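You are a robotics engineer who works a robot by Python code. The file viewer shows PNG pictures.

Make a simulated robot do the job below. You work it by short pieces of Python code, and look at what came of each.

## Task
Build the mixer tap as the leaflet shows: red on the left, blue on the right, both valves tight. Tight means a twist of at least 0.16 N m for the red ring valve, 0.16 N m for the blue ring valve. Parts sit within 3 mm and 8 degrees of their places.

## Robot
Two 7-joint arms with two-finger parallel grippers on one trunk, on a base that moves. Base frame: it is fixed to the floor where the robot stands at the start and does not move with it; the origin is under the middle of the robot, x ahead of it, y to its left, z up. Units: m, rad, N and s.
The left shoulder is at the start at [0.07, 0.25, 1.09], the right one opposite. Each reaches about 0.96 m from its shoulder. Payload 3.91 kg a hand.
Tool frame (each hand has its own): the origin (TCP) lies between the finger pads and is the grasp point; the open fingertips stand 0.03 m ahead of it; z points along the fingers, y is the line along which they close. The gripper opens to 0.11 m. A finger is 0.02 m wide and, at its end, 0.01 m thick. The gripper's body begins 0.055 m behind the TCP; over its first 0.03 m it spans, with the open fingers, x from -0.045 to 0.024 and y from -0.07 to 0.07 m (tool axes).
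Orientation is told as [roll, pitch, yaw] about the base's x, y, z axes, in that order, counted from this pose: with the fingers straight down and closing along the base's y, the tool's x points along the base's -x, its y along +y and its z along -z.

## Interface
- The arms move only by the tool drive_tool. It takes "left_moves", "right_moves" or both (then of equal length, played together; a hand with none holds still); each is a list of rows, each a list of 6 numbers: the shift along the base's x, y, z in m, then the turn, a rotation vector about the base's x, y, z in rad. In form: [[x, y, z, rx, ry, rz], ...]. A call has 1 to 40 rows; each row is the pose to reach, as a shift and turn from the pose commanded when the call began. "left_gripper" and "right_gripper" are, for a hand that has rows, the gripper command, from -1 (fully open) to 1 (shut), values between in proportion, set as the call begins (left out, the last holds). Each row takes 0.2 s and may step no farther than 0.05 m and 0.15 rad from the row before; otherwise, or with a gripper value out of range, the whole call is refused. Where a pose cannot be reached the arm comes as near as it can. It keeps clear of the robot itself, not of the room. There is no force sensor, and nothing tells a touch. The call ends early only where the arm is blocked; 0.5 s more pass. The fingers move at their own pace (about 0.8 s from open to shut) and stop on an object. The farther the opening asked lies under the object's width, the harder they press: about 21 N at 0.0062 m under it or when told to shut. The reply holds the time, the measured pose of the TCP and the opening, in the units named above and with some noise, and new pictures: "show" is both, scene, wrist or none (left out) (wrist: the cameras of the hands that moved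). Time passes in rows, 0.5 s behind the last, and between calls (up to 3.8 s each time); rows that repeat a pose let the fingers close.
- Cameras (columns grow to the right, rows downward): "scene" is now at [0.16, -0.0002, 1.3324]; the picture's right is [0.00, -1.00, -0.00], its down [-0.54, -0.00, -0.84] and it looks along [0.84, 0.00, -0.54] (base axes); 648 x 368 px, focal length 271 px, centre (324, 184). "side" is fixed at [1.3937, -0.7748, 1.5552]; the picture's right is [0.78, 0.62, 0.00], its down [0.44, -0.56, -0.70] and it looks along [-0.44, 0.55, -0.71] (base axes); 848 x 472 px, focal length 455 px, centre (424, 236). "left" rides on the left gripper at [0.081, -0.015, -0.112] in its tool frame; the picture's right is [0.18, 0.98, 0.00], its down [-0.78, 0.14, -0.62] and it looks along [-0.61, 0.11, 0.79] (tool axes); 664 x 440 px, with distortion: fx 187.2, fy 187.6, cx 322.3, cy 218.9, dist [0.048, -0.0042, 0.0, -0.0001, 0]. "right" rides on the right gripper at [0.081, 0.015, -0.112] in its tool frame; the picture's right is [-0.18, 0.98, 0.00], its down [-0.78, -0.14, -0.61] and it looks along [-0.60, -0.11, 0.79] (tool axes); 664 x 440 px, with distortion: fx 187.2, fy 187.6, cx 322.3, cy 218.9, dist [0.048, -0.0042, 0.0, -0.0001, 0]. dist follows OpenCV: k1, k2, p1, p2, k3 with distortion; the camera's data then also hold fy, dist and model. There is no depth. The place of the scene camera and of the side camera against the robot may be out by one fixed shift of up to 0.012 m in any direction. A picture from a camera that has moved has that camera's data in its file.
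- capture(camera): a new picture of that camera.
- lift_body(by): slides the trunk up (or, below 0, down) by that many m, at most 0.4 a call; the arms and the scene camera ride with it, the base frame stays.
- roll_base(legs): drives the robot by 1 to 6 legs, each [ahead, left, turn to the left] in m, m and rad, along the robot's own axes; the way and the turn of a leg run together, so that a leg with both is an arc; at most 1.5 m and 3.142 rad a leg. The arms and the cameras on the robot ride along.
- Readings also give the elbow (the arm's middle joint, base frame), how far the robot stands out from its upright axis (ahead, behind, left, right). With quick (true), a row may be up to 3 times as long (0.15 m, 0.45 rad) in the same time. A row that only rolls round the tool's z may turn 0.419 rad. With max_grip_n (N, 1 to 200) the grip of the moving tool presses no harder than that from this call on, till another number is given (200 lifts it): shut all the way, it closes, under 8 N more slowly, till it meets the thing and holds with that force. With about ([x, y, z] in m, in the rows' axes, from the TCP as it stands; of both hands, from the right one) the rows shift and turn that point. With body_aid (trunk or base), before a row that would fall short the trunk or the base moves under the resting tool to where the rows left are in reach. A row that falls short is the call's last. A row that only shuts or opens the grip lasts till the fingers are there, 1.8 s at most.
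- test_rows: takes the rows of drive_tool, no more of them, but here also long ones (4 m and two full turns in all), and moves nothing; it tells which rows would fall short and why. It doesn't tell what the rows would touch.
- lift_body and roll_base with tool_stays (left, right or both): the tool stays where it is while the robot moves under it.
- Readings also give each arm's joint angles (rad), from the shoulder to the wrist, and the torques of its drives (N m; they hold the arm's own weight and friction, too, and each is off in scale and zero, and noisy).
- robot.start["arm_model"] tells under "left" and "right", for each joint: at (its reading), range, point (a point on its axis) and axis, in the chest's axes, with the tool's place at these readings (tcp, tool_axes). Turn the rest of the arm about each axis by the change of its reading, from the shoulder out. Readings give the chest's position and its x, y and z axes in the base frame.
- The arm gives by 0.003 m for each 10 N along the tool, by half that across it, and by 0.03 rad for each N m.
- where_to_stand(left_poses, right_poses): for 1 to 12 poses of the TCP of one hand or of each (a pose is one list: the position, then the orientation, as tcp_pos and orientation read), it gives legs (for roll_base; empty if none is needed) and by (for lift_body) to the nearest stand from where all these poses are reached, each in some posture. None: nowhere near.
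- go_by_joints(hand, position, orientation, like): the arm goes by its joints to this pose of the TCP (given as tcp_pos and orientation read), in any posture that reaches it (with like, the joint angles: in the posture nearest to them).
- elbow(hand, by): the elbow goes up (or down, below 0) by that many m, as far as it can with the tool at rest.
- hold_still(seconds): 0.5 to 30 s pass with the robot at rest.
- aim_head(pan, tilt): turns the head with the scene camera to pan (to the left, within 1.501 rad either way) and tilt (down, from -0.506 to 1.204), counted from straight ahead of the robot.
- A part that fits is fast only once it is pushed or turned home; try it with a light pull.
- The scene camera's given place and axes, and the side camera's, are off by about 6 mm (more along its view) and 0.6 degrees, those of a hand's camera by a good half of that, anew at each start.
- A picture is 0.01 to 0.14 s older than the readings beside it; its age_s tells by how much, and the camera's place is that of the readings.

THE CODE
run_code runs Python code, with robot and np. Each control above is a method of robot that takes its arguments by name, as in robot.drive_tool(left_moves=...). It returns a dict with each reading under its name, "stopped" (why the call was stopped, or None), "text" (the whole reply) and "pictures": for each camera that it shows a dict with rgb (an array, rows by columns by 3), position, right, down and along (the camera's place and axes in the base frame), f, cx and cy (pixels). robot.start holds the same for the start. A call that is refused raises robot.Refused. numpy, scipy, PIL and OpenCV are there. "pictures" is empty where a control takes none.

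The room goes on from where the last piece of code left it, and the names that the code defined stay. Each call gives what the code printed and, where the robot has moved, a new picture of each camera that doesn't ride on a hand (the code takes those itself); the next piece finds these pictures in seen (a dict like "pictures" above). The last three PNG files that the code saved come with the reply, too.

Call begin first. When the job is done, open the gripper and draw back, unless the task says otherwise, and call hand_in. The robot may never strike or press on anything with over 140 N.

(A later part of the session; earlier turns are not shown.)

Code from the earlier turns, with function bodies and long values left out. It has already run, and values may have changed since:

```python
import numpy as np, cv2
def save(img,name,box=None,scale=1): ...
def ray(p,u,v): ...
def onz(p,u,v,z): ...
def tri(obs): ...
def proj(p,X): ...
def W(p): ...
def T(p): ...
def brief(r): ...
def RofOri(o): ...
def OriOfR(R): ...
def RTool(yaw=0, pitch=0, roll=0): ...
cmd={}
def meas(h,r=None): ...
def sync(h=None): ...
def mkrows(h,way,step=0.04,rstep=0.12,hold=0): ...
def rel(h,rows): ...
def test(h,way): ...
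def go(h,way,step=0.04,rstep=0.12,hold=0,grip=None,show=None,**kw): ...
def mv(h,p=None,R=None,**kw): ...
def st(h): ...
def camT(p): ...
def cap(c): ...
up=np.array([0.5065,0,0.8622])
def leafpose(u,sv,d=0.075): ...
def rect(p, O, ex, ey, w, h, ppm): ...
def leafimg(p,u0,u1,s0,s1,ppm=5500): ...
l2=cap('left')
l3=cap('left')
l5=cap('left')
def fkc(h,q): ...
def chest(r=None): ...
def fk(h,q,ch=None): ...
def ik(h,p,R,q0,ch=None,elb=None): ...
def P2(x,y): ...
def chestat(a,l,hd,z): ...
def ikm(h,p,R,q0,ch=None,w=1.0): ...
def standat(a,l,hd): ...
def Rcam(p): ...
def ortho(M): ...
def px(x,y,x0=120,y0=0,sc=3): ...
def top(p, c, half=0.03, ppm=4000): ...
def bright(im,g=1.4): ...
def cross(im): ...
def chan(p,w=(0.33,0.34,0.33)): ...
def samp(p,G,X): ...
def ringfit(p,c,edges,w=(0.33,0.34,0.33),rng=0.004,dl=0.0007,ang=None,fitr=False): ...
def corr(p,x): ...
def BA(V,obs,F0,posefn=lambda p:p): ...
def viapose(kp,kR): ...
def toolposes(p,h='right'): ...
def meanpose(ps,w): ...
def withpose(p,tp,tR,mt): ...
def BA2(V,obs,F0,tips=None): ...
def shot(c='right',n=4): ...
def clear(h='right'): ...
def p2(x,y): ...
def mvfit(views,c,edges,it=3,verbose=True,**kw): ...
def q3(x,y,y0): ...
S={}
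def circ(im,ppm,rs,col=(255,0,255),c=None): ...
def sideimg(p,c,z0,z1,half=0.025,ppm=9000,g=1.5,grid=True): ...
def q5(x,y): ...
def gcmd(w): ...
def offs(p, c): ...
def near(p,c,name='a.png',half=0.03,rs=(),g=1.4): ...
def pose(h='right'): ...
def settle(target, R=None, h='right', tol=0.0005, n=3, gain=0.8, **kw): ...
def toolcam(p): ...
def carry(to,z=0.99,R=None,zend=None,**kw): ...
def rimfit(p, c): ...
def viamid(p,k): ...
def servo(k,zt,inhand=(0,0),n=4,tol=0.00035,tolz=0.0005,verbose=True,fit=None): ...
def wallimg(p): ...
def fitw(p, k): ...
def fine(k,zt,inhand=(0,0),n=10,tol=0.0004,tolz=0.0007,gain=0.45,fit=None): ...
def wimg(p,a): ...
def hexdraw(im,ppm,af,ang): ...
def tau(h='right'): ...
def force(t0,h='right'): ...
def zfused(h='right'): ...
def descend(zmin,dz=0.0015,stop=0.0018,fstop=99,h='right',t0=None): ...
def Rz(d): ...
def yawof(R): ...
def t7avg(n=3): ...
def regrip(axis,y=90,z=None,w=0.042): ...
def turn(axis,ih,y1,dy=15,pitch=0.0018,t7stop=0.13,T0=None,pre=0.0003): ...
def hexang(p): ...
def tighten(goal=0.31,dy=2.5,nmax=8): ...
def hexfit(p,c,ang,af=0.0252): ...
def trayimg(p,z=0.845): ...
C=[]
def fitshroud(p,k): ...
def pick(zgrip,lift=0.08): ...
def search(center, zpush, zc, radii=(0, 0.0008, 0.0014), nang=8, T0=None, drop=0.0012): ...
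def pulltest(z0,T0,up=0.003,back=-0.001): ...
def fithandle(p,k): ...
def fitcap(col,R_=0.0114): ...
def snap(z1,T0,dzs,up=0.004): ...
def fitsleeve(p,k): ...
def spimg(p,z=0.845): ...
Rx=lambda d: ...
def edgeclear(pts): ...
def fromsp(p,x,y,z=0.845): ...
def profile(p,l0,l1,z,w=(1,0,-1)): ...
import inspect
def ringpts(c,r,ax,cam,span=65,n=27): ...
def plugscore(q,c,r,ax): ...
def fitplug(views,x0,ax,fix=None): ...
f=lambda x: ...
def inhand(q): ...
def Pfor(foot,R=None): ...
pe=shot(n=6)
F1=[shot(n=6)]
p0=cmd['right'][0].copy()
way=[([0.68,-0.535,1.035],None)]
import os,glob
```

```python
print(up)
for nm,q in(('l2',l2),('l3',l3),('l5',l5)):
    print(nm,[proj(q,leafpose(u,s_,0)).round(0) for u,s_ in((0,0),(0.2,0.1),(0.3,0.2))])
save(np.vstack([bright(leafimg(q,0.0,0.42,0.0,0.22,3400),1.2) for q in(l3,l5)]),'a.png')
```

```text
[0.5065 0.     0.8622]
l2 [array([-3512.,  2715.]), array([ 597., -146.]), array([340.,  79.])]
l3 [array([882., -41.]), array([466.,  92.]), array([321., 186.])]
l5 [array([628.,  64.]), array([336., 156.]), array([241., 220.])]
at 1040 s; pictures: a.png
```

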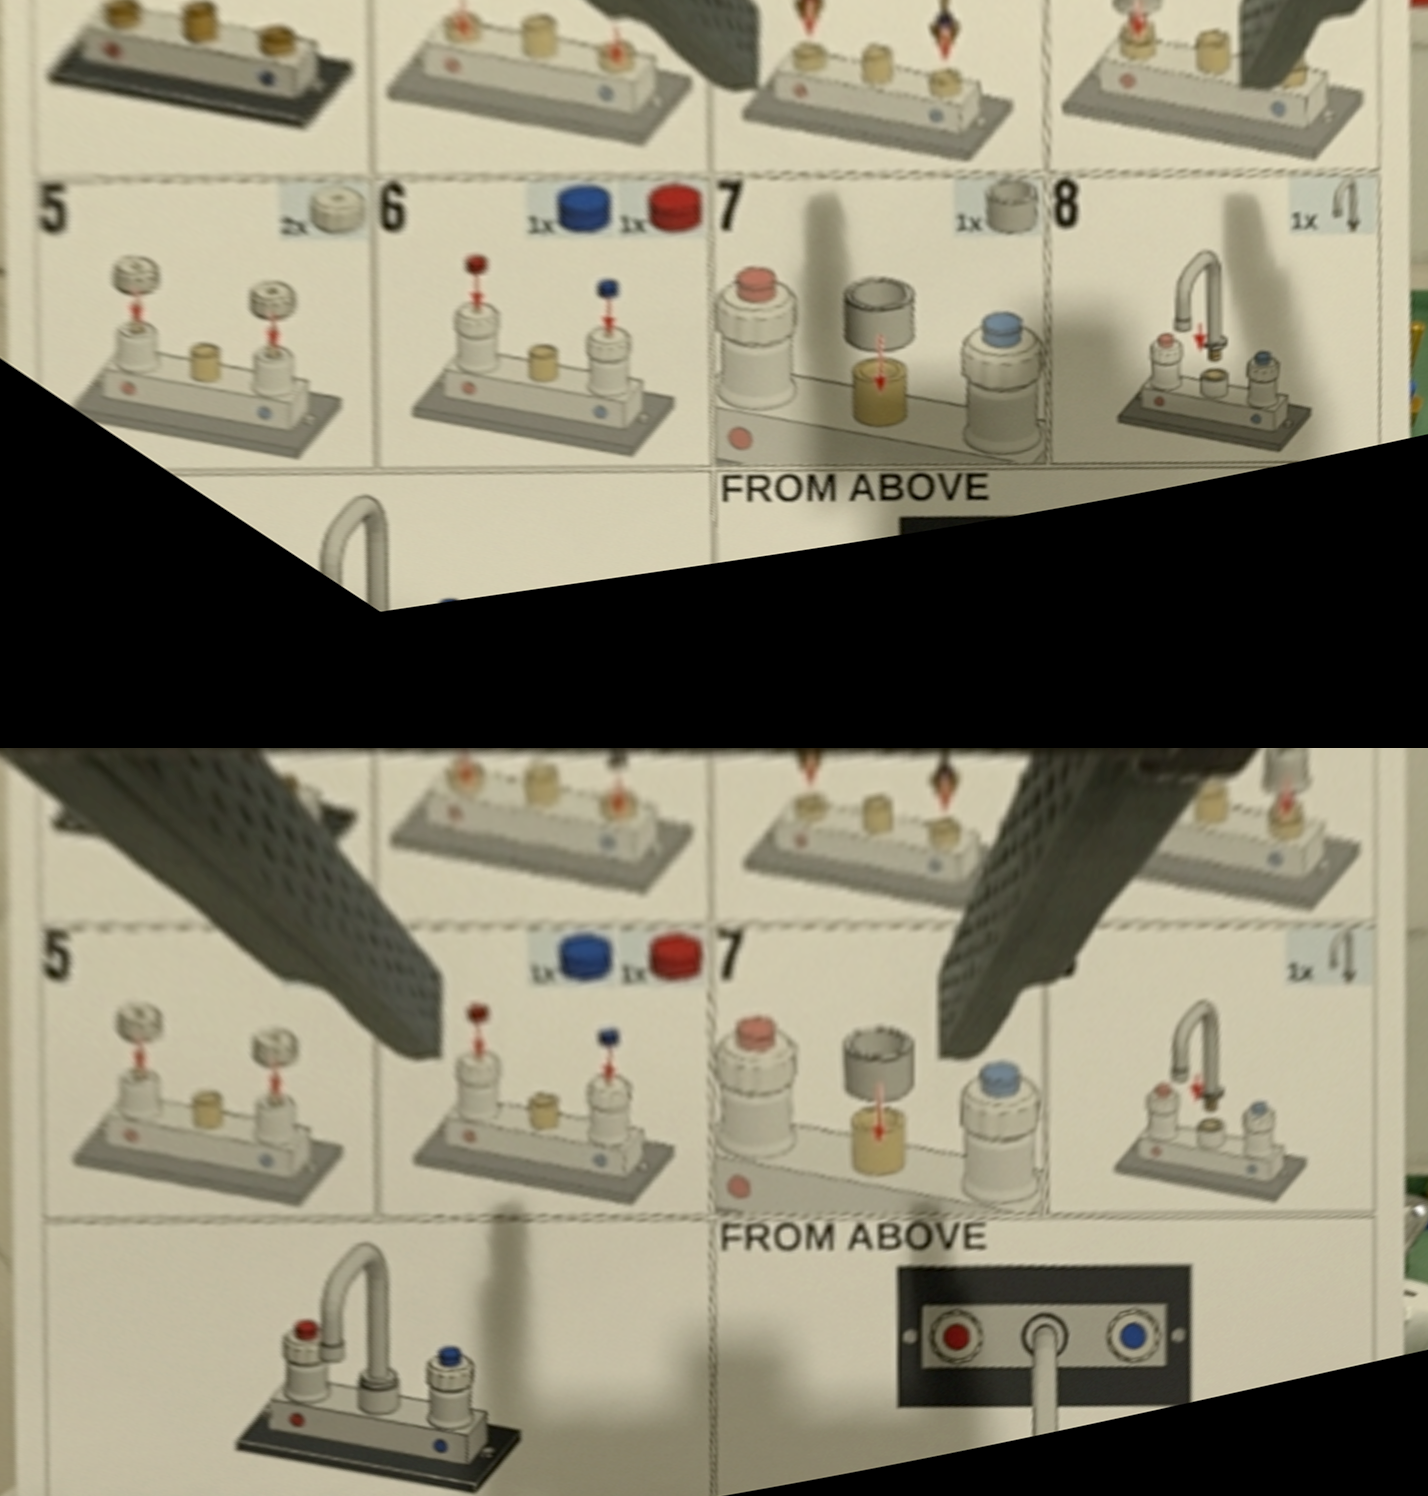

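```python
def grid(im,st=50):
    im=np.ascontiguousarray(im)
    for x in range(0,im.shape[1],st):
        for y in range(0,im.shape[0],st): cv2.circle(im,(x,y),1,(255,0,255),-1)
    return im
def enh(im,lo=2,hi=99.5):
    im=im.astype(np.float32);a,b=np.percentile(im,lo),np.percentile(im,hi);return np.clip((im-a)/(b-a)*255,0,255).astype(np.uint8)
P7=[leafimg(q,0.205,0.315,0.078,0.15,13000) for q in(l2,l3,l5)]
for im,n in zip(P7,'abc'): save(grid(enh(im)),n+'.png')
```

```text
at 1040 s; pictures: a.png, b.png, c.png
```

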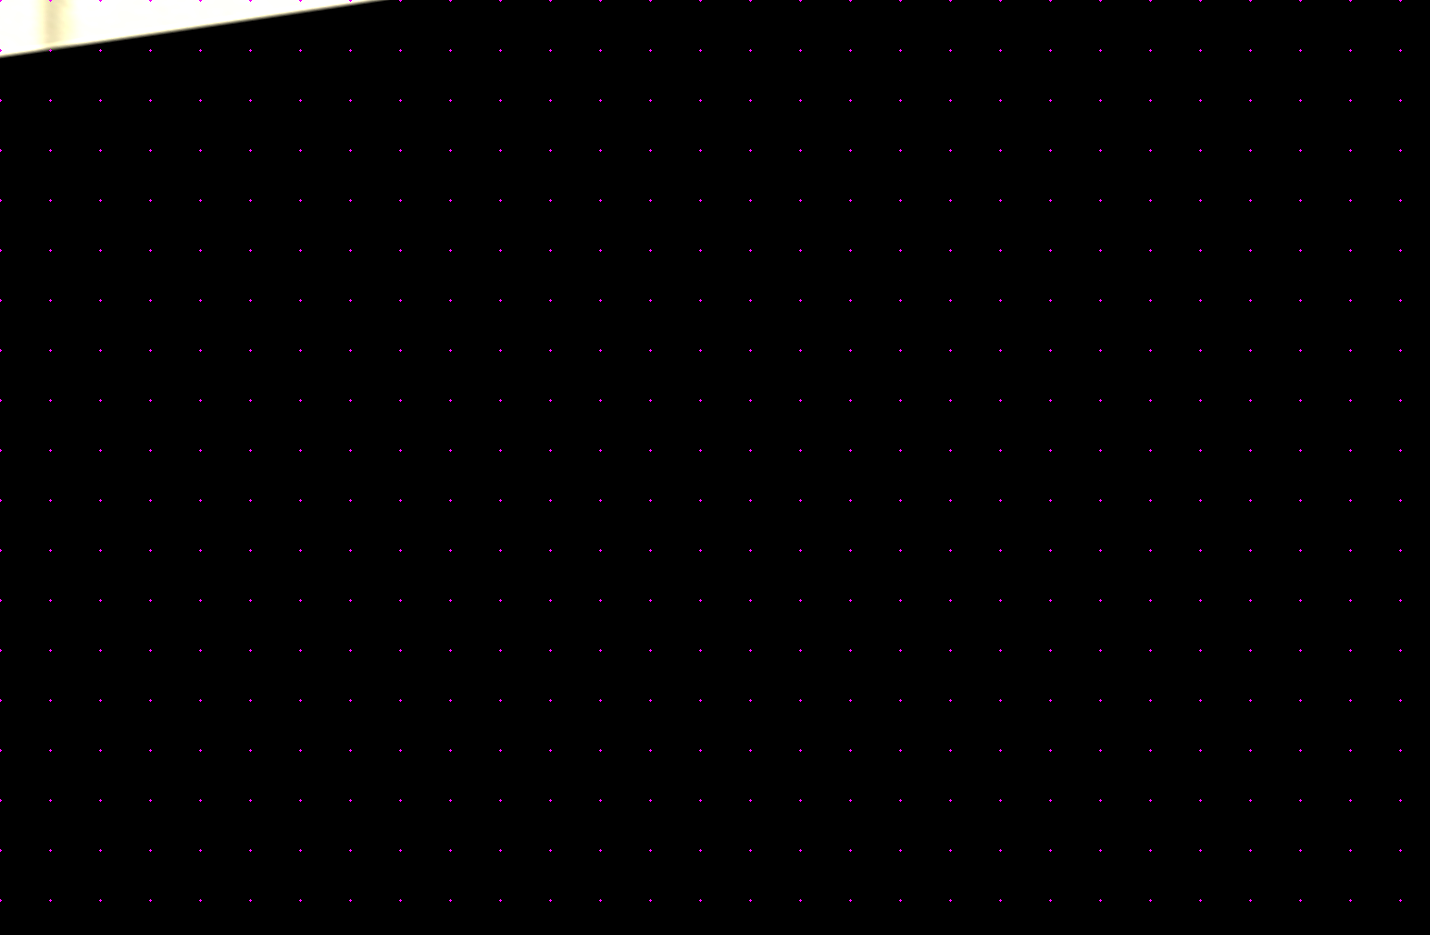

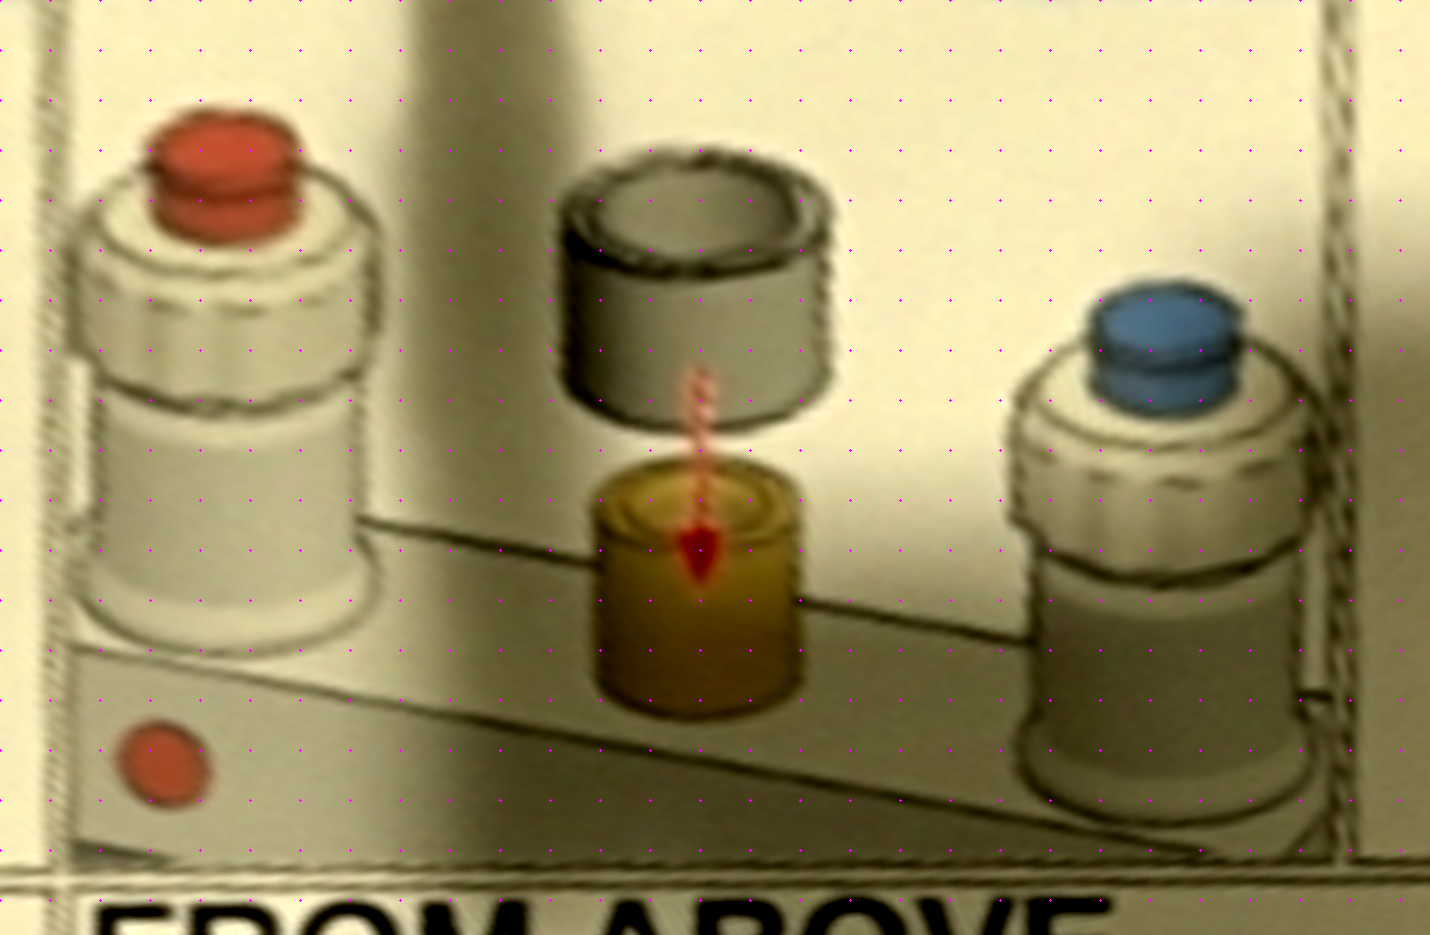

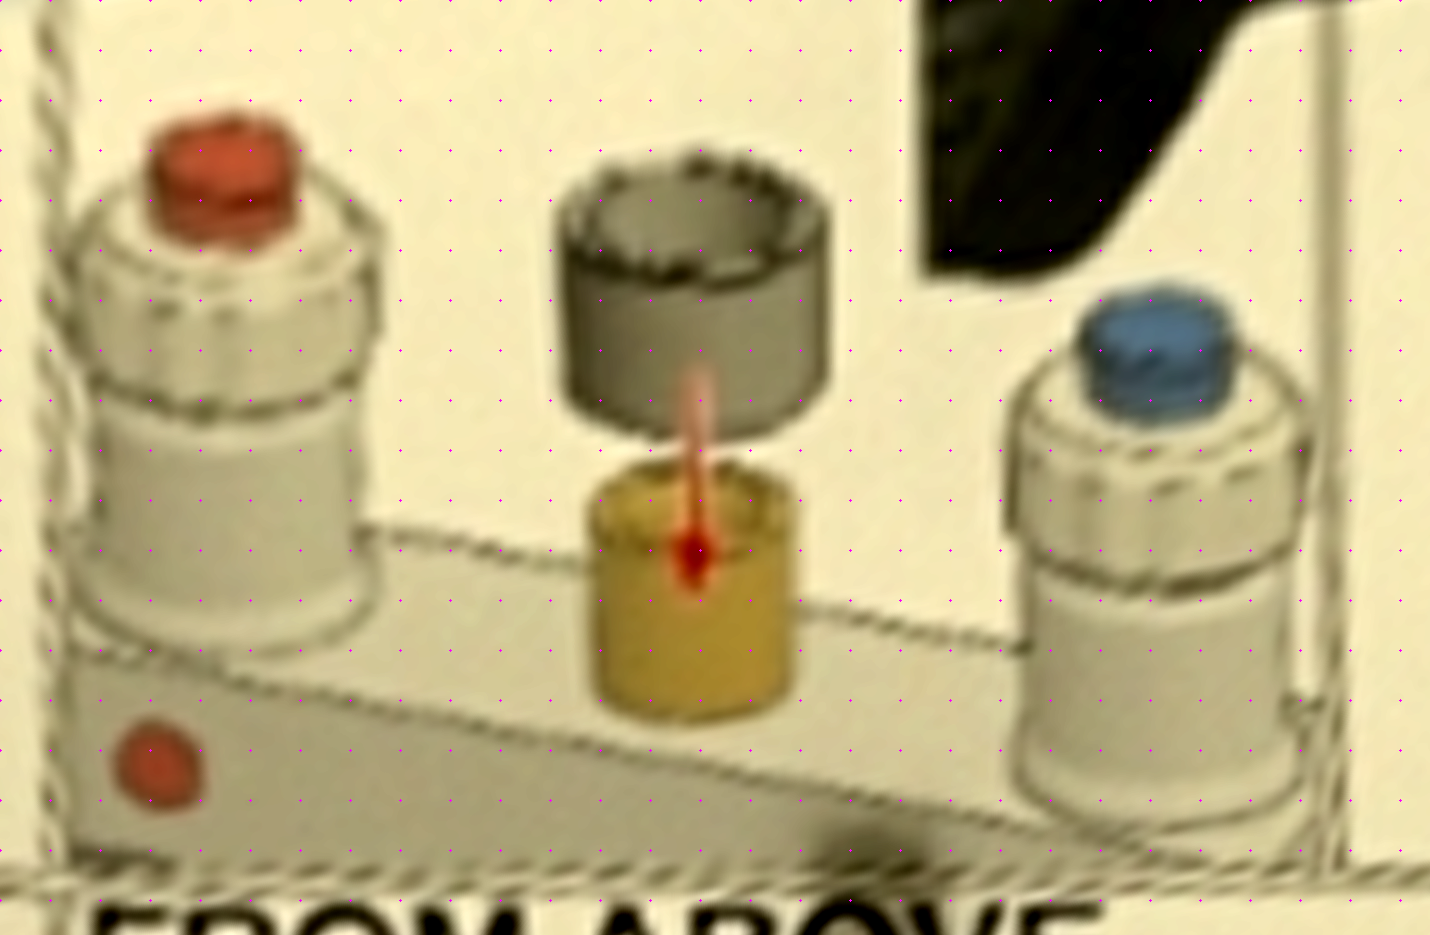

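```python
def rings(q,c,spec,box,sc=8,g=1.3):
    im=cv2.resize(bright(q['rgb'],g)[box[1]:box[3],box[0]:box[2]],None,fx=sc,fy=sc,interpolation=cv2.INTER_CUBIC);im=np.ascontiguousarray(im)
    th=np.linspace(0,2*np.pi,48,endpoint=False)
    for r,z,col in spec:
        uv=proj(q,np.c_[c[0]+r*np.cos(th),c[1]+r*np.sin(th),z+0*th])
        for u,v in uv: cv2.circle(im,(int(round((u-box[0]+0.5)*sc-0.5)),int(round((v-box[1]+0.5)*sc-0.5))),1,col,-1)
    return im
spec=[(0.0112,0.938,(0,255,255)),(0.011,0.927,(0,255,0)),(0.019,0.927,(0,0,255))]
ims=[]
for q in(pe,F1[1],F1[2]):
    u,v=proj(q,[*S['r'][:2],0.927]).astype(int);v=max(v,50)
    ims.append(rings(q,S['r'],spec,(u-45,v-50,u+45,v+50),6))
save(np.hstack(ims),'a.png');print([ (q['position'],q['P']) for q in C])
```

```text
[(array([ 0.6163, -0.6452,  1.1067]), array([ 0.6999, -0.6608,  0.9892])), (array([ 0.6158, -0.5551,  1.1077]), array([ 0.6994, -0.5706,  0.9901])), (array([ 0.5941, -0.6021,  1.0784]), array([ 0.7152, -0.6176,  1.    ]))]
at 1040 s; pictures: a.png
```

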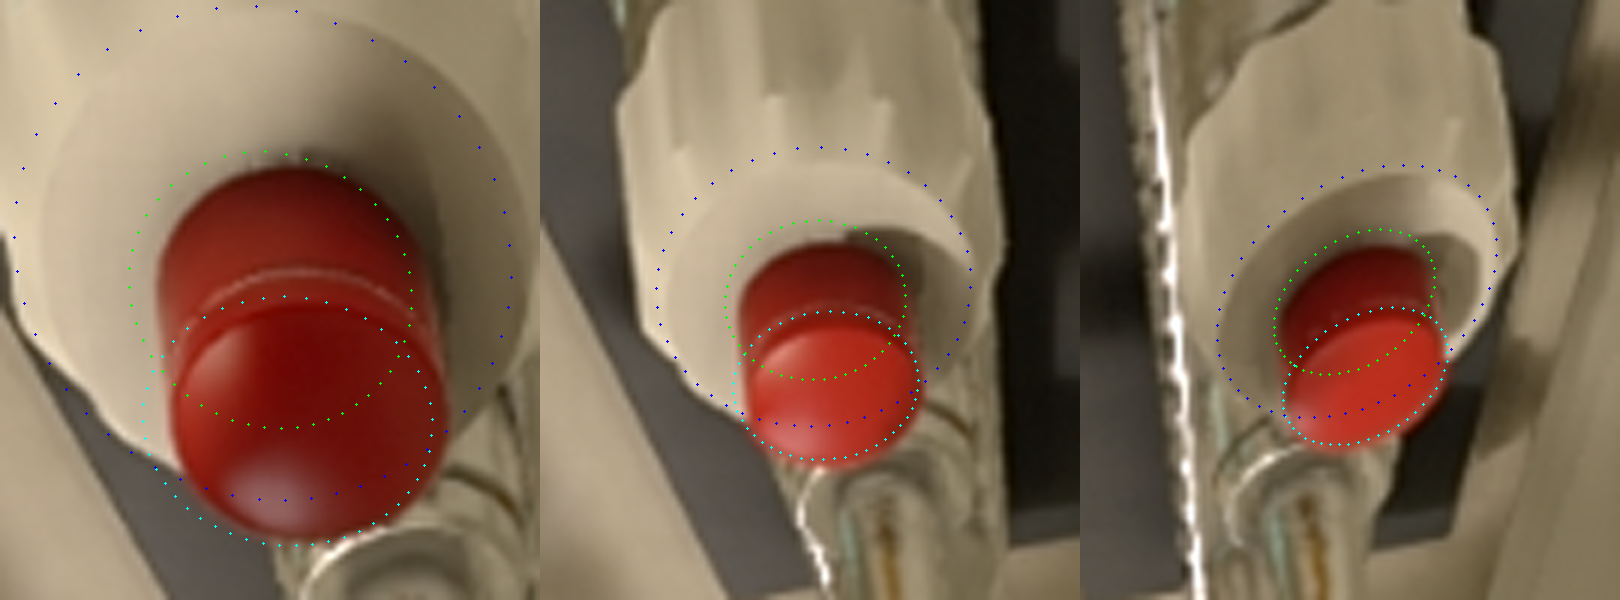

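```python
way=[([0.68,-0.53,1.07],None),([0.69,-0.535,1.07],RTool(-90)),([0.70,-0.5424,1.01],None)]
print(test('right',way+[([0.7238,-0.5424,0.96],None)]))
go('right',way,step=0.02,rstep=0.08,hold=2);st('right');print(clear())
G1=shot(n=6)
save(bright(G1['rgb'],1.3),'a.png',(150,0,480,280),4)
c=fitcap('r',0.011)(G1,[*S['r'][:2],0.9385]);print(c)
near(G1,[*S['r'][:2],0.9385],'b.png',0.03,(0.011,))
```

```text
every row is in reach
right t 1044.0 p [ 0.6991 -0.5423  1.0097] err [-0.9362  0.0507 -0.3   ] rpy [  0.06  -0.11 -89.83] w 0.0456 
   q [1.393, 0.834, -1.754, 1.398, 1.497, -1.237, 2.761] tau [24.12, 3.67, 8.99, -0.84, -0.06, 0.22, 0.06] elb [ 0.5465 -0.8603  1.3242] chz 1.3774
0.21321810676038977
[ 0.7244 -0.5432  0.9385]
at 1044 s; pictures: scene, side, a.png, b.png
```

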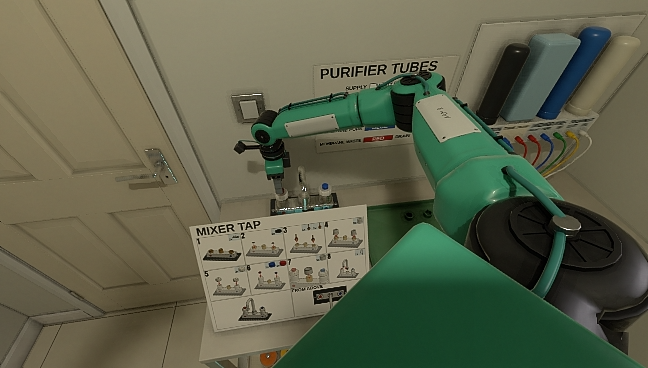

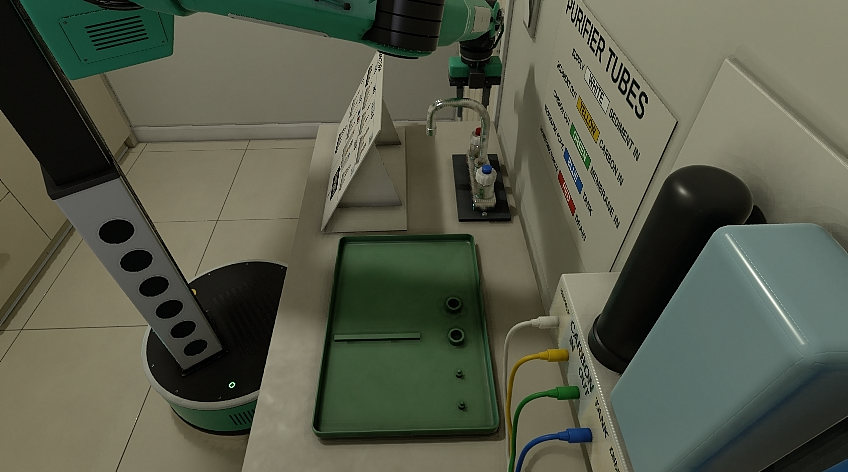

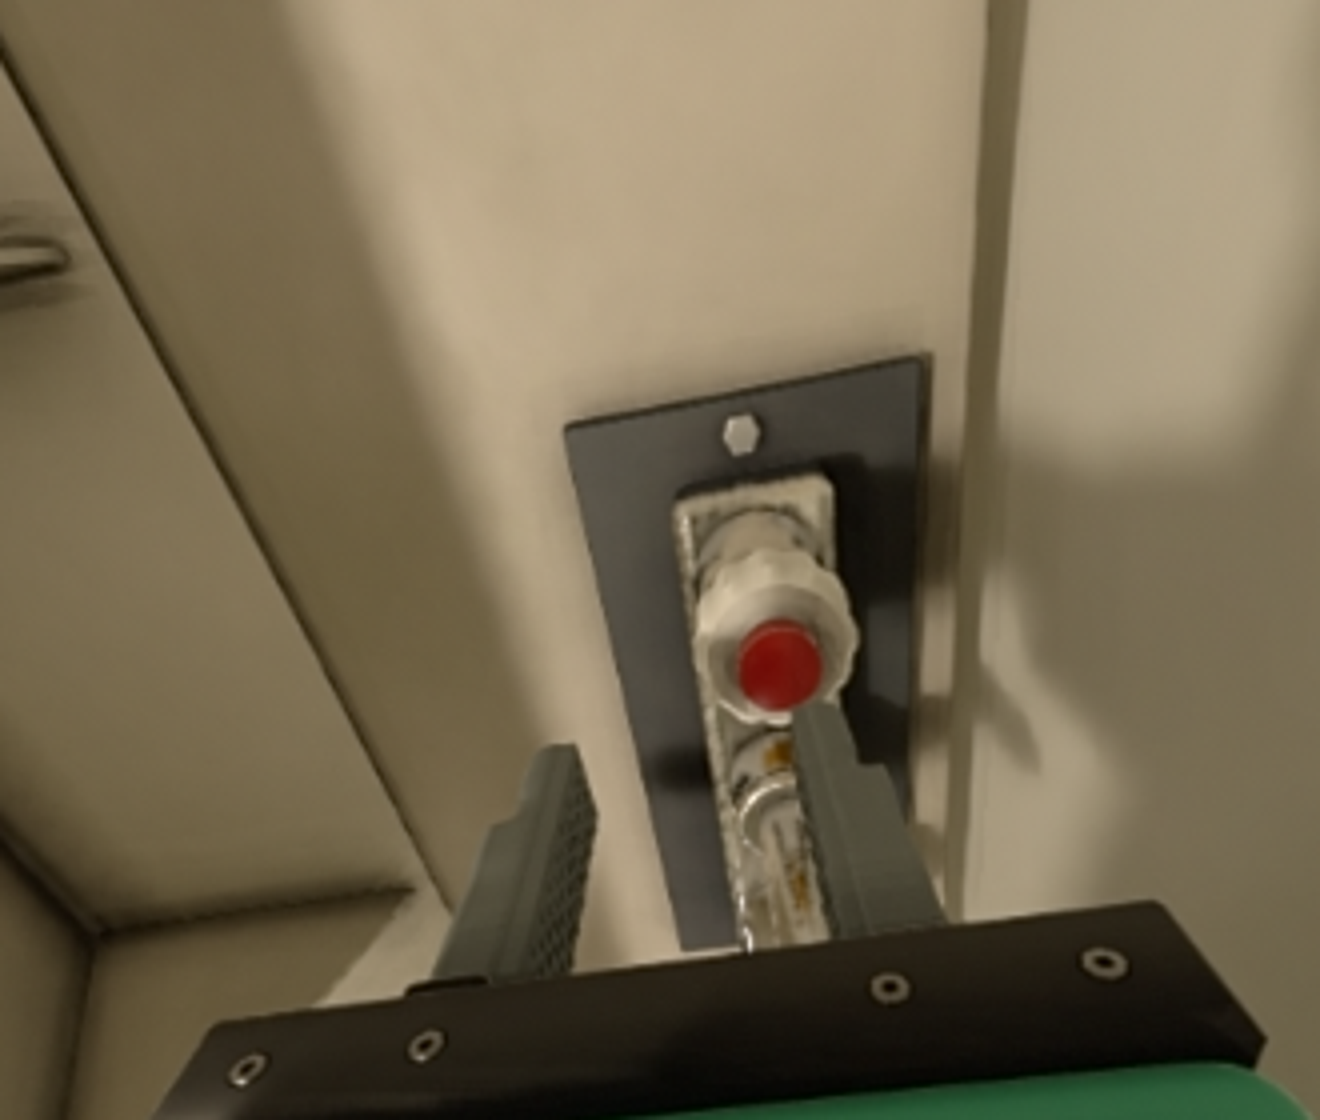

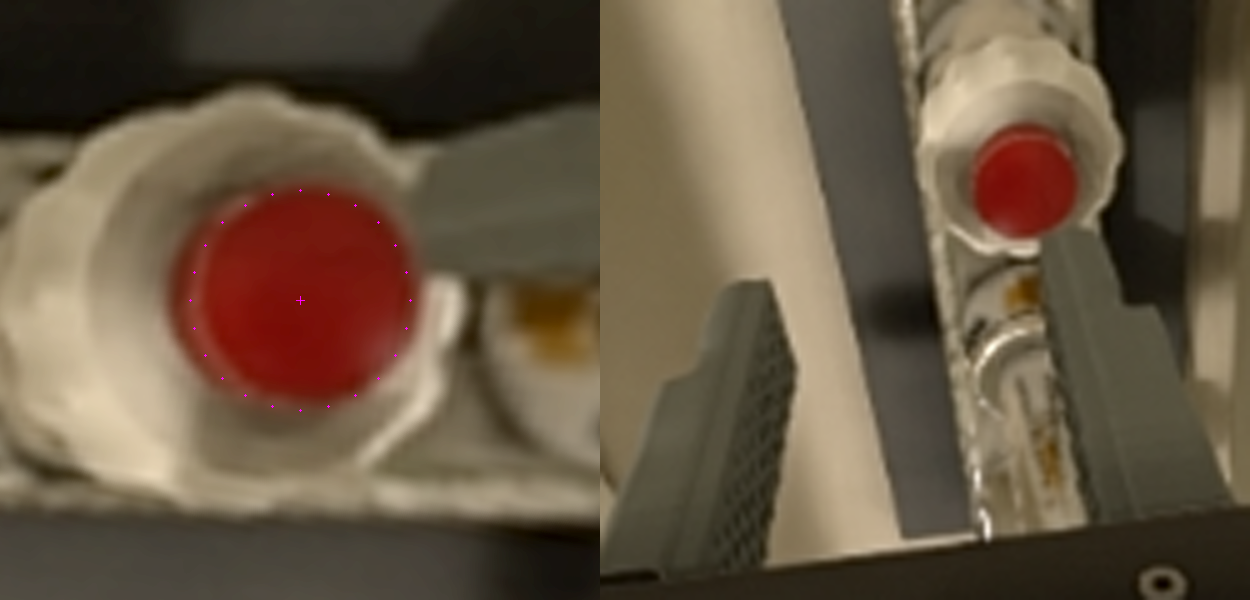

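```python
mv('right',[0.7243,-0.5428,0.985],grip=1,step=0.01,hold=5)
mv('right',[0.7243,-0.5428,0.976],step=0.004,hold=2);T0=tau();st('right')
H0=shot(n=6)
descend(0.955,dz=0.0015,stop=0.014,fstop=28,t0=T0)
H1=shot(n=6)
mv('right',[0.7243,-0.5428,0.976],step=0.003,hold=2)
H2=shot(n=6)
save(np.hstack([bright(q['rgb'],1.3)[130:240,275:375] for q in(H0,H1,H2)]),'a.png',None,5)
```

```text
right t 1047.0 p [ 0.7238 -0.5437  0.9766] err [-0.5145 -0.9373  0.6   ] rpy [  0.06  -0.11 -89.83] w 0.0 
   q [1.333, 0.782, -1.742, 1.255, 1.506, -1.196, 2.674] tau [23.82, 4.3, 8.54, -0.99, -0.06, 0.29, 0.02] elb [ 0.5456 -0.8421  1.3045] chz 1.3774
z 0.9745 P [ 0.7233 -0.5442  0.9732] err [-1.  -1.4 -1.3] F [ 0.1 -0.2 -0.6] t7 0.0
z 0.9730 P [ 0.7241 -0.5424  0.9734] err [-0.2  0.4  0.4] F [ 0.2  0.  -0.2] t7 0.06
z 0.9715 P [ 0.7238 -0.5428  0.9724] err [-0.5 -0.   0.9] F [ 0.6  0.  -0.7] t7 0.02
z 0.9700 P [ 0.7237 -0.5433  0.9704] err [-0.6 -0.5  0.4] F [1.  0.3 1.1] t7 0.01
z 0.9685 P [ 0.7238 -0.5433  0.9704] err [-0.5 -0.5  1.9] F [-0.3 -1.2  6.6] t7 -0.02
z 0.9670 P [ 0.7238 -0.5432  0.9704] err [-0.5 -0.4  3.4] F [-0.1 -1.4  8.1] t7 -0.03
z 0.9655 P [ 0.7237 -0.5432  0.9703] err [-0.6 -0.4  4.8] F [ 1.7 -1.5  9.7] t7 0.06
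z 0.9640 P [ 0.7238 -0.5428  0.9706] err [-0.5 -0.   6.6] F [ 1.5 -2.9 13.8] t7 -0.03
z 0.9625 P [ 0.7238 -0.5428  0.9706] err [-0.5 -0.   8.1] F [ 1.2 -3.5 16. ] t7 -0.02
z 0.9610 P [ 0.7238 -0.5427  0.9706] err [-0.5  0.1  9.6] F [ 0.7 -4.2 19.9] t7 0.0
z 0.9595 P [ 0.7238 -0.5425  0.9705] err [-0.5  0.3 11. ] F [ 0.1 -4.7 22.1] t7 0.0
z 0.9580 P [ 0.7238 -0.5424  0.9705] err [-0.5  0.4 12.5] F [-0.3 -6.1 27.4] t7 0.01
z 0.9565 P [ 0.7242 -0.5425  0.9709] err [-0.1  0.3 14.4] F [-1.8 -6.6 28.5] t7 -0.03
at 1056 s; pictures: scene, side, a.png
```

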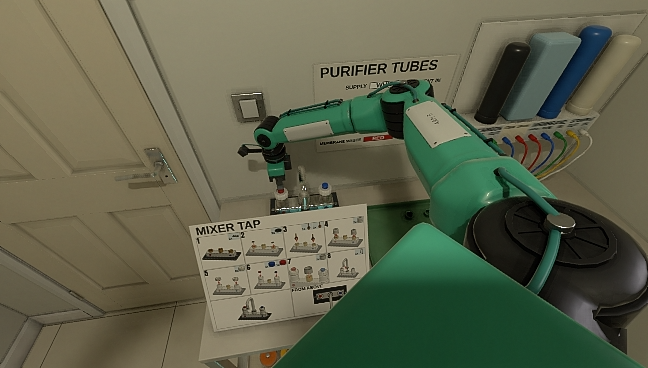

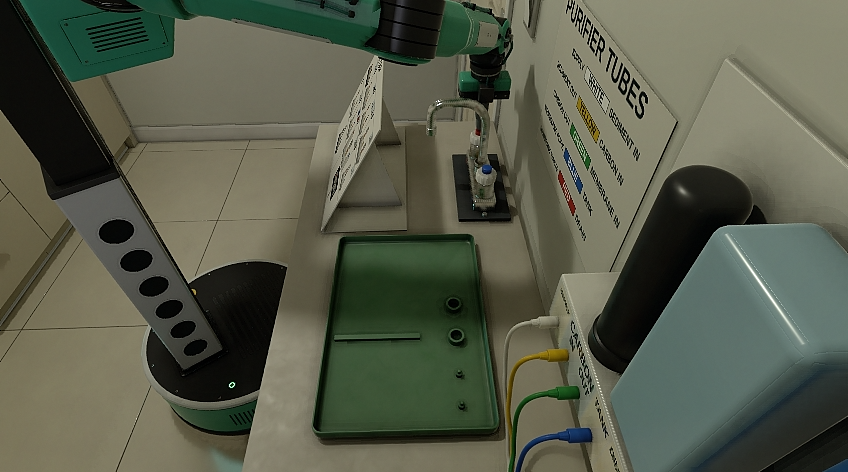

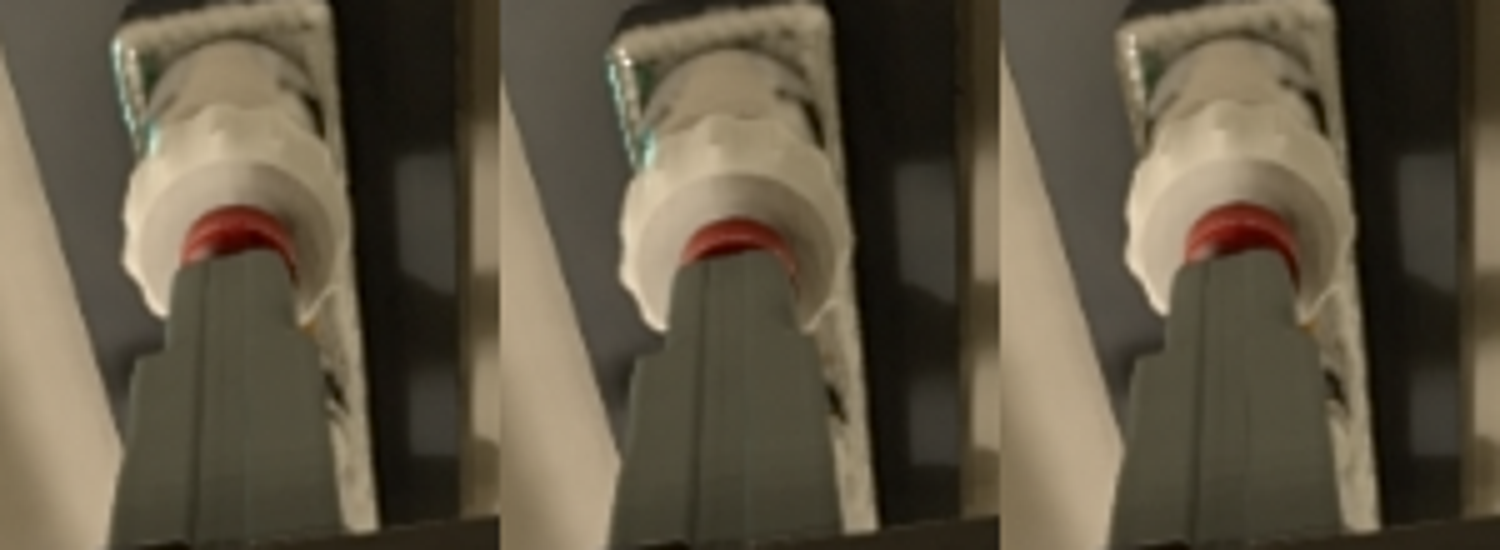

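```python
mv('right',[0.7243,-0.5428,0.980],step=0.004)
mv('right',grip=gcmd(0.034),hold=4)
mv('right',[0.7245,-0.5428,0.9612],step=0.004,hold=2);st('right')
mv('right',grip=1,hold=7,max_grip_n=6);mv('right',grip=1,hold=3,max_grip_n=12);st('right')
T0=tau();J0=shot(n=6);z0=J0['P'][2];print(J0['P'])
for dz in(0.0008,0.0016,0.0024,0.0032):
    mv('right',[0.7245,-0.5428,0.9612+dz],hold=2);P=zfused();f=force(T0);print(dz,P,f.round(1))
    if f[2]<-5:break
J1=shot(n=6)
for z in(0.9612,0.9597,0.9582):
    mv('right',[0.7245,-0.5428,z],hold=2);print(z,zfused(),force(T0).round(1))
J2=shot(n=6)
save(np.hstack([bright(q['rgb'],1.3)[140:240,275:375] for q in(J0,J1,J2)]),'a.png',None,5)
```

```text
right t 1059.4 p [ 0.7224 -0.544   0.9615] err [-2.1132 -1.1893  0.3   ] rpy [  0.11  -0.11 -89.95] w 0.0341 
   q [1.323, 0.773, -1.756, 1.239, 1.508, -1.175, 2.67] tau [24.83, 4.34, 8.37, -0.84, -0.01, 0.21, 0.08] elb [ 0.5455 -0.8392  1.2994] chz 1.3747
right t 1063.1 p [ 0.7251 -0.5436  0.9612] err [ 0.5544 -0.8375  0.    ] rpy [  0.     0.06 -90.  ] w 0.021 
   q [1.321, 0.773, -1.752, 1.236, 1.51, -1.175, 2.667] tau [23.92, 2.12, 8.57, 0.23, 0.5, 0.4, 0.04] elb [ 0.5463 -0.8402  1.298 ] chz 1.3747
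[ 0.7246 -0.5434  0.9611]
0.0008 [ 0.7245 -0.5436  0.9611] [ 1.   0.6 -2.6]
0.0016 [ 0.7245 -0.5436  0.9611] [ 0.6  0.8 -4.3]
0.0024 [ 0.7236 -0.5434  0.9616] [-2.5  1.7 -0.5]
0.0032 [ 0.7241 -0.5421  0.963 ] [-1.6  2.3 -1.9]
0.9612 [ 0.7245 -0.5433  0.9603] [-1.9  2.1 -0.5]
0.9597 [ 0.7247 -0.5429  0.9603] [-1.8  1.5  1.6]
0.9582 [ 0.7246 -0.5429  0.9603] [-1.8  1.5  5.5]
at 1069 s; pictures: scene, side, a.png
```

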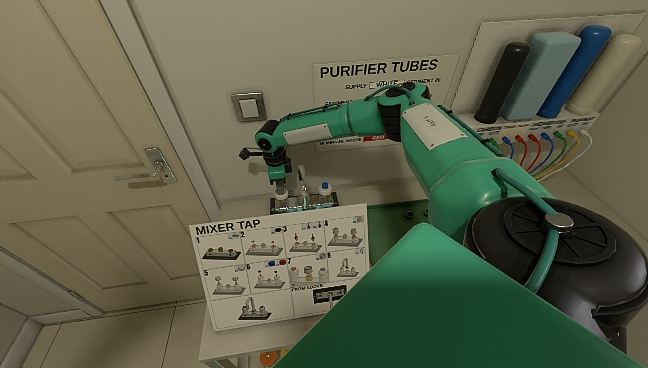

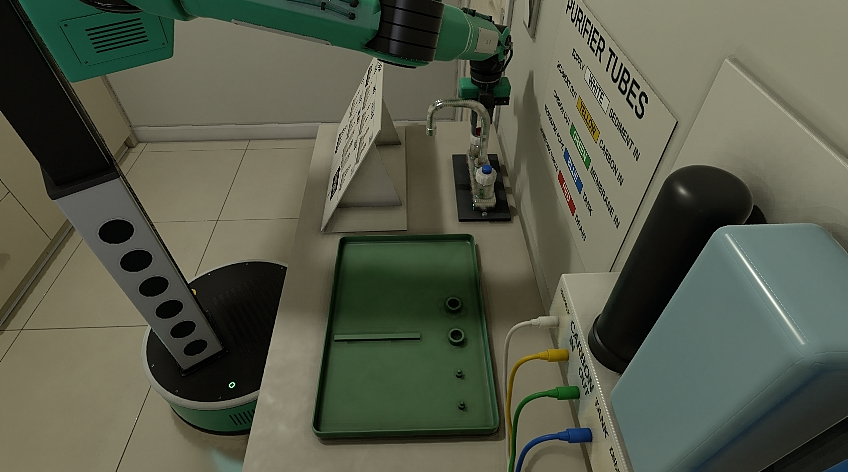

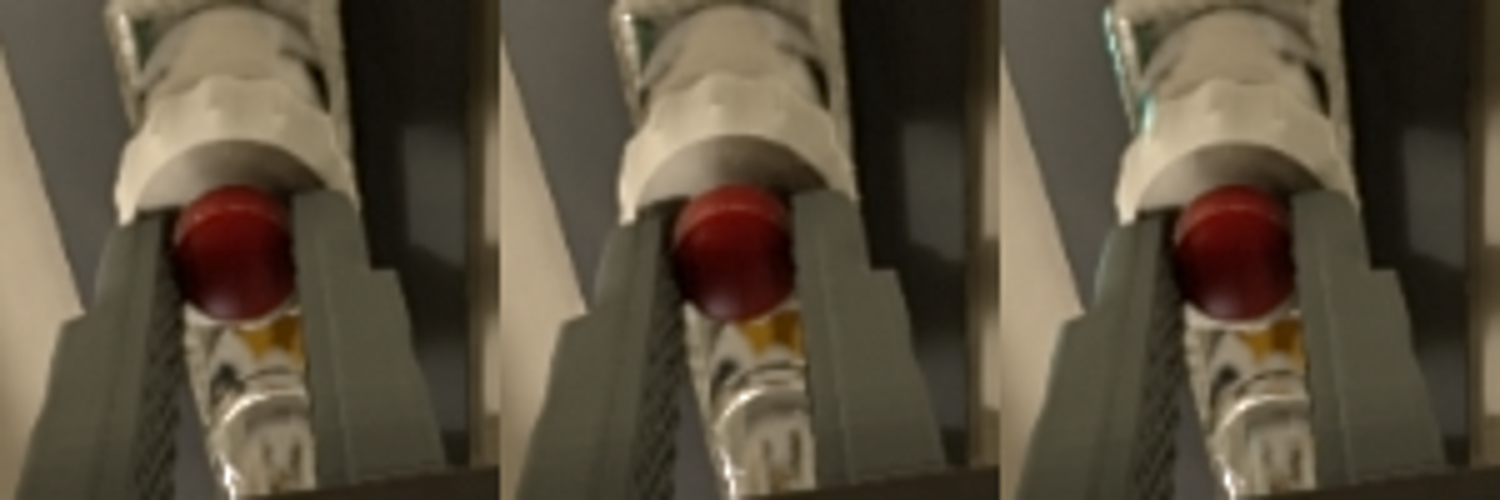

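```python
def finepull(xy,zs,T0,n=3):
    for z in zs:
        mv('right',[*xy,z],hold=2,step=0.002);P=zfused();f=force(T0);print('cmd %.4f'%z,P,f.round(1),tau()[4:])
xy=[0.7245,-0.5428]
print('A');finepull(xy,[0.9603,0.9611,0.9619,0.9627,0.9635,0.9643,0.9651,0.9659],T0)
mv('right',grip=1,hold=2,max_grip_n=200)
print('B');finepull(xy,[0.963,0.9610,0.9595,0.957,0.9545,0.958,0.9603,0.9611,0.9619,0.9627,0.9635,0.9643,0.9651,0.9659,0.963,0.9610,0.9595,0.957,0.9595],T0)
```

```text
A
cmd 0.9603 [ 0.7247 -0.5429  0.9603] [-1.6  2.1  2.5] [0.08 0.17 0.06]
cmd 0.9611 [ 0.7244 -0.5432  0.9603] [-2.2  2.5 -0.1] [0.01 0.16 0.  ]
cmd 0.9619 [ 0.7242 -0.5434  0.9613] [-1.8  1.9 -1.3] [0.05 0.19 0.03]
cmd 0.9627 [ 0.7246 -0.5432  0.9631] [-1.8  2.2 -1.2] [ 0.08  0.16 -0.03]
cmd 0.9635 [ 0.7247 -0.5433  0.963 ] [-1.9  2.  -0.6] [0.05 0.17 0.03]
cmd 0.9643 [ 0.7242 -0.5424  0.9626] [-2.2  1.4 -1.3] [0.05 0.28 0.  ]
cmd 0.9651 [ 0.7241 -0.5438  0.9642] [-2.2  2.2 -0.6] [0.03 0.18 0.01]
cmd 0.9659 [ 0.7243 -0.5426  0.9662] [-1.8  2.2 -1.6] [0.08 0.19 0.  ]
B
cmd 0.9630 [ 0.7242 -0.5435  0.9631] [-2.  2. -1.] [0.02 0.22 0.04]
cmd 0.9610 [ 0.7239 -0.5429  0.9612] [-1.8  2.1 -0.8] [0.07 0.22 0.  ]
cmd 0.9595 [ 0.7239 -0.5429  0.9612] [-1.6  2.8  1.3] [0.06 0.05 0.  ]
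cmd 0.9570 [ 0.7239 -0.5429  0.9612] [-2.6  1.   7.6] [0.01 0.42 0.02]
cmd 0.9545 [ 0.7239 -0.5427  0.9612] [-3.4 -0.4 13.7] [0.01 0.73 0.03]
cmd 0.9580 [ 0.724  -0.5427  0.9612] [-3.1  0.9  6.1] [-0.07  0.51  0.05]
cmd 0.9603 [ 0.724  -0.5428  0.9612] [-2.3  2.4  2.3] [-0.05  0.19  0.05]
cmd 0.9611 [ 0.7239 -0.5433  0.9612] [-2.1  2.1 -0.1] [0.01 0.17 0.  ]
cmd 0.9619 [ 0.7246 -0.5427  0.9619] [-2.1  2.  -1.2] [0.01 0.22 0.03]
cmd 0.9627 [ 0.7244 -0.543   0.9622] [-2.   2.2 -1.1] [ 0.06  0.16 -0.01]
cmd 0.9635 [ 0.7245 -0.543   0.9621] [-1.9  2.  -0.7] [0.05 0.19 0.01]
cmd 0.9643 [ 0.7235 -0.5432  0.9635] [-2.3  1.4 -1.4] [0.05 0.3  0.  ]
cmd 0.9651 [ 0.7235 -0.5429  0.9643] [-1.9  2.2 -0.9] [0.04 0.17 0.01]
cmd 0.9659 [ 0.7242 -0.5436  0.9647] [-2.   2.  -0.7] [ 0.04  0.17 -0.02]
cmd 0.9630 [ 0.7243 -0.5428  0.9622] [-2.2  1.1 -0.6] [0.05 0.41 0.06]
cmd 0.9610 [ 0.7244 -0.5428  0.9605] [-1.9  1.8  0.7] [0.04 0.26 0.06]
cmd 0.9595 [ 0.7245 -0.5426  0.9605] [-2.2  0.8  3.5] [ 0.12  0.4  -0.01]
cmd 0.9570 [ 0.7244 -0.5427  0.9605] [-2.3  0.9  7.5] [0.12 0.41 0.  ]
cmd 0.9595 [ 0.7245 -0.5427  0.9605] [-2.3  1.4  3.9] [0.04 0.38 0.  ]
at 1091 s; pictures: scene, side
```

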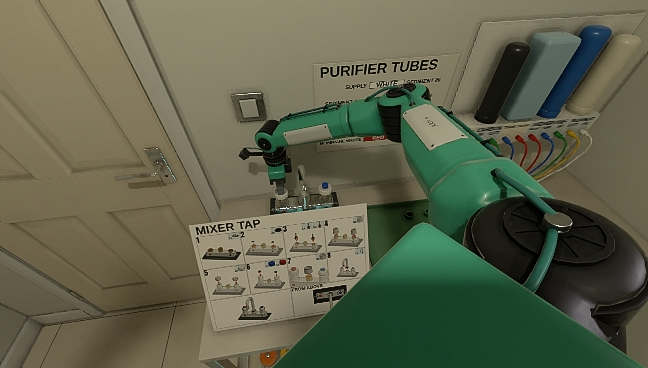

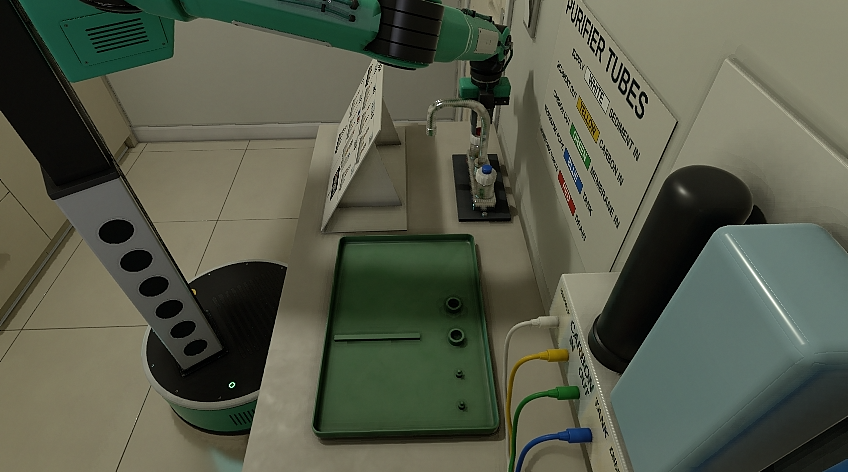

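```python
def thumb(xy,R=None,zc=0.9705,over=0.0135):
    mv('right',[*xy,0.982],step=0.004)
    mv('right',grip=1,hold=5,max_grip_n=200)
    mv('right',[*xy,0.976],step=0.003,hold=2);t0=tau()
    for z in(zc-0.002,zc-0.006,zc-0.010,zc-over):
        r=mv('right',[*xy,z],step=0.0015,hold=2);print('press %.4f'%z,zfused(),force(t0).round(1))
        if r['stopped']:break
    mv('right',[*xy,0.982],step=0.003,hold=1)
mv('right',grip=gcmd(0.034),hold=4);thumb(xy)
mv('right',grip=gcmd(0.030),hold=4)
mv('right',[*xy,0.9612],step=0.003,hold=2);st('right');T0=tau()
mv('right',grip=1,hold=7,max_grip_n=6);mv('right',grip=1,hold=3,max_grip_n=12);print(zfused(),force(T0).round(1))
xy2=np.array(xy)
for i in range(3):
    f=force(T0)
    if np.hypot(*f[:2])<0.8:break
    xy2=xy2+np.clip(f[:2]/3000,-0.001,0.001);mv('right',[*xy2,0.9612],hold=2);print(xy2,zfused(),force(T0).round(1))
finepull(xy2,[0.9620,0.9628,0.9636,0.9644,0.9652,0.963,0.9610,0.9595,0.958,0.9595],T0)
```

```text
press 0.9685 [ 0.7247 -0.544   0.9702] [-1.  -3.3  7.7]
press 0.9645 [ 0.7248 -0.5438  0.9701] [-2.1 -5.1 14.4]
press 0.9605 [ 0.7248 -0.5439  0.9701] [-2.9 -5.6 22. ]
press 0.9570 [ 0.7245 -0.5434  0.9708] [-3.5 -7.  29.8]
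right t 1106.9 p [ 0.7238 -0.5431  0.9606] err [-0.6939 -0.2974 -0.6   ] rpy [  0.23  -0.11 -89.95] w 0.0298 
   q [1.314, 0.771, -1.745, 1.234, 1.501, -1.173, 2.669] tau [24.79, 3.88, 8.44, -1.06, 0.02, 0.22, 0.04] elb [ 0.5462 -0.8397  1.2968] chz 1.3763
[ 0.7245 -0.5437  0.961 ] [-0.4 -2.1  0.1]
[ 0.7244 -0.5435] [ 0.7245 -0.5438  0.961 ] [-0.4 -0.6  0.1]
cmd 0.9620 [ 0.7251 -0.5447  0.9609] [ 0.5  2.7 -6.1] [-0.11 -0.28  0.08]
cmd 0.9628 [ 0.7252 -0.5447  0.9609] [-0.2  2.3 -7.9] [-0.12 -0.12  0.02]
cmd 0.9636 [ 0.724  -0.5436  0.963 ] [ 0.  -0.1  0.2] [0.01 0.18 0.03]
cmd 0.9644 [ 0.7239 -0.5435  0.963 ] [ 0.  -0.  -0.1] [0.05 0.22 0.02]
cmd 0.9652 [ 0.7245 -0.5435  0.964 ] [ 0.1 -0.1 -0.3] [0.07 0.25 0.01]
cmd 0.9630 [ 0.7241 -0.5434  0.9634] [-0.6 -1.6  1.2] [0.05 0.51 0.02]
cmd 0.9610 [ 0.7243 -0.5438  0.9616] [-0.4 -1.3  1. ] [ 0.12  0.45 -0.06]
cmd 0.9595 [ 0.7242 -0.5437  0.9615] [-0.4 -1.8  2.7] [0.13 0.54 0.02]
cmd 0.9580 [ 0.7242 -0.5438  0.9615] [-0.3 -1.3  6.5] [0.06 0.43 0.02]
cmd 0.9595 [ 0.7242 -0.5438  0.9615] [-0.5 -0.9  5.1] [0.04 0.39 0.01]
at 1119 s; pictures: scene, side
```

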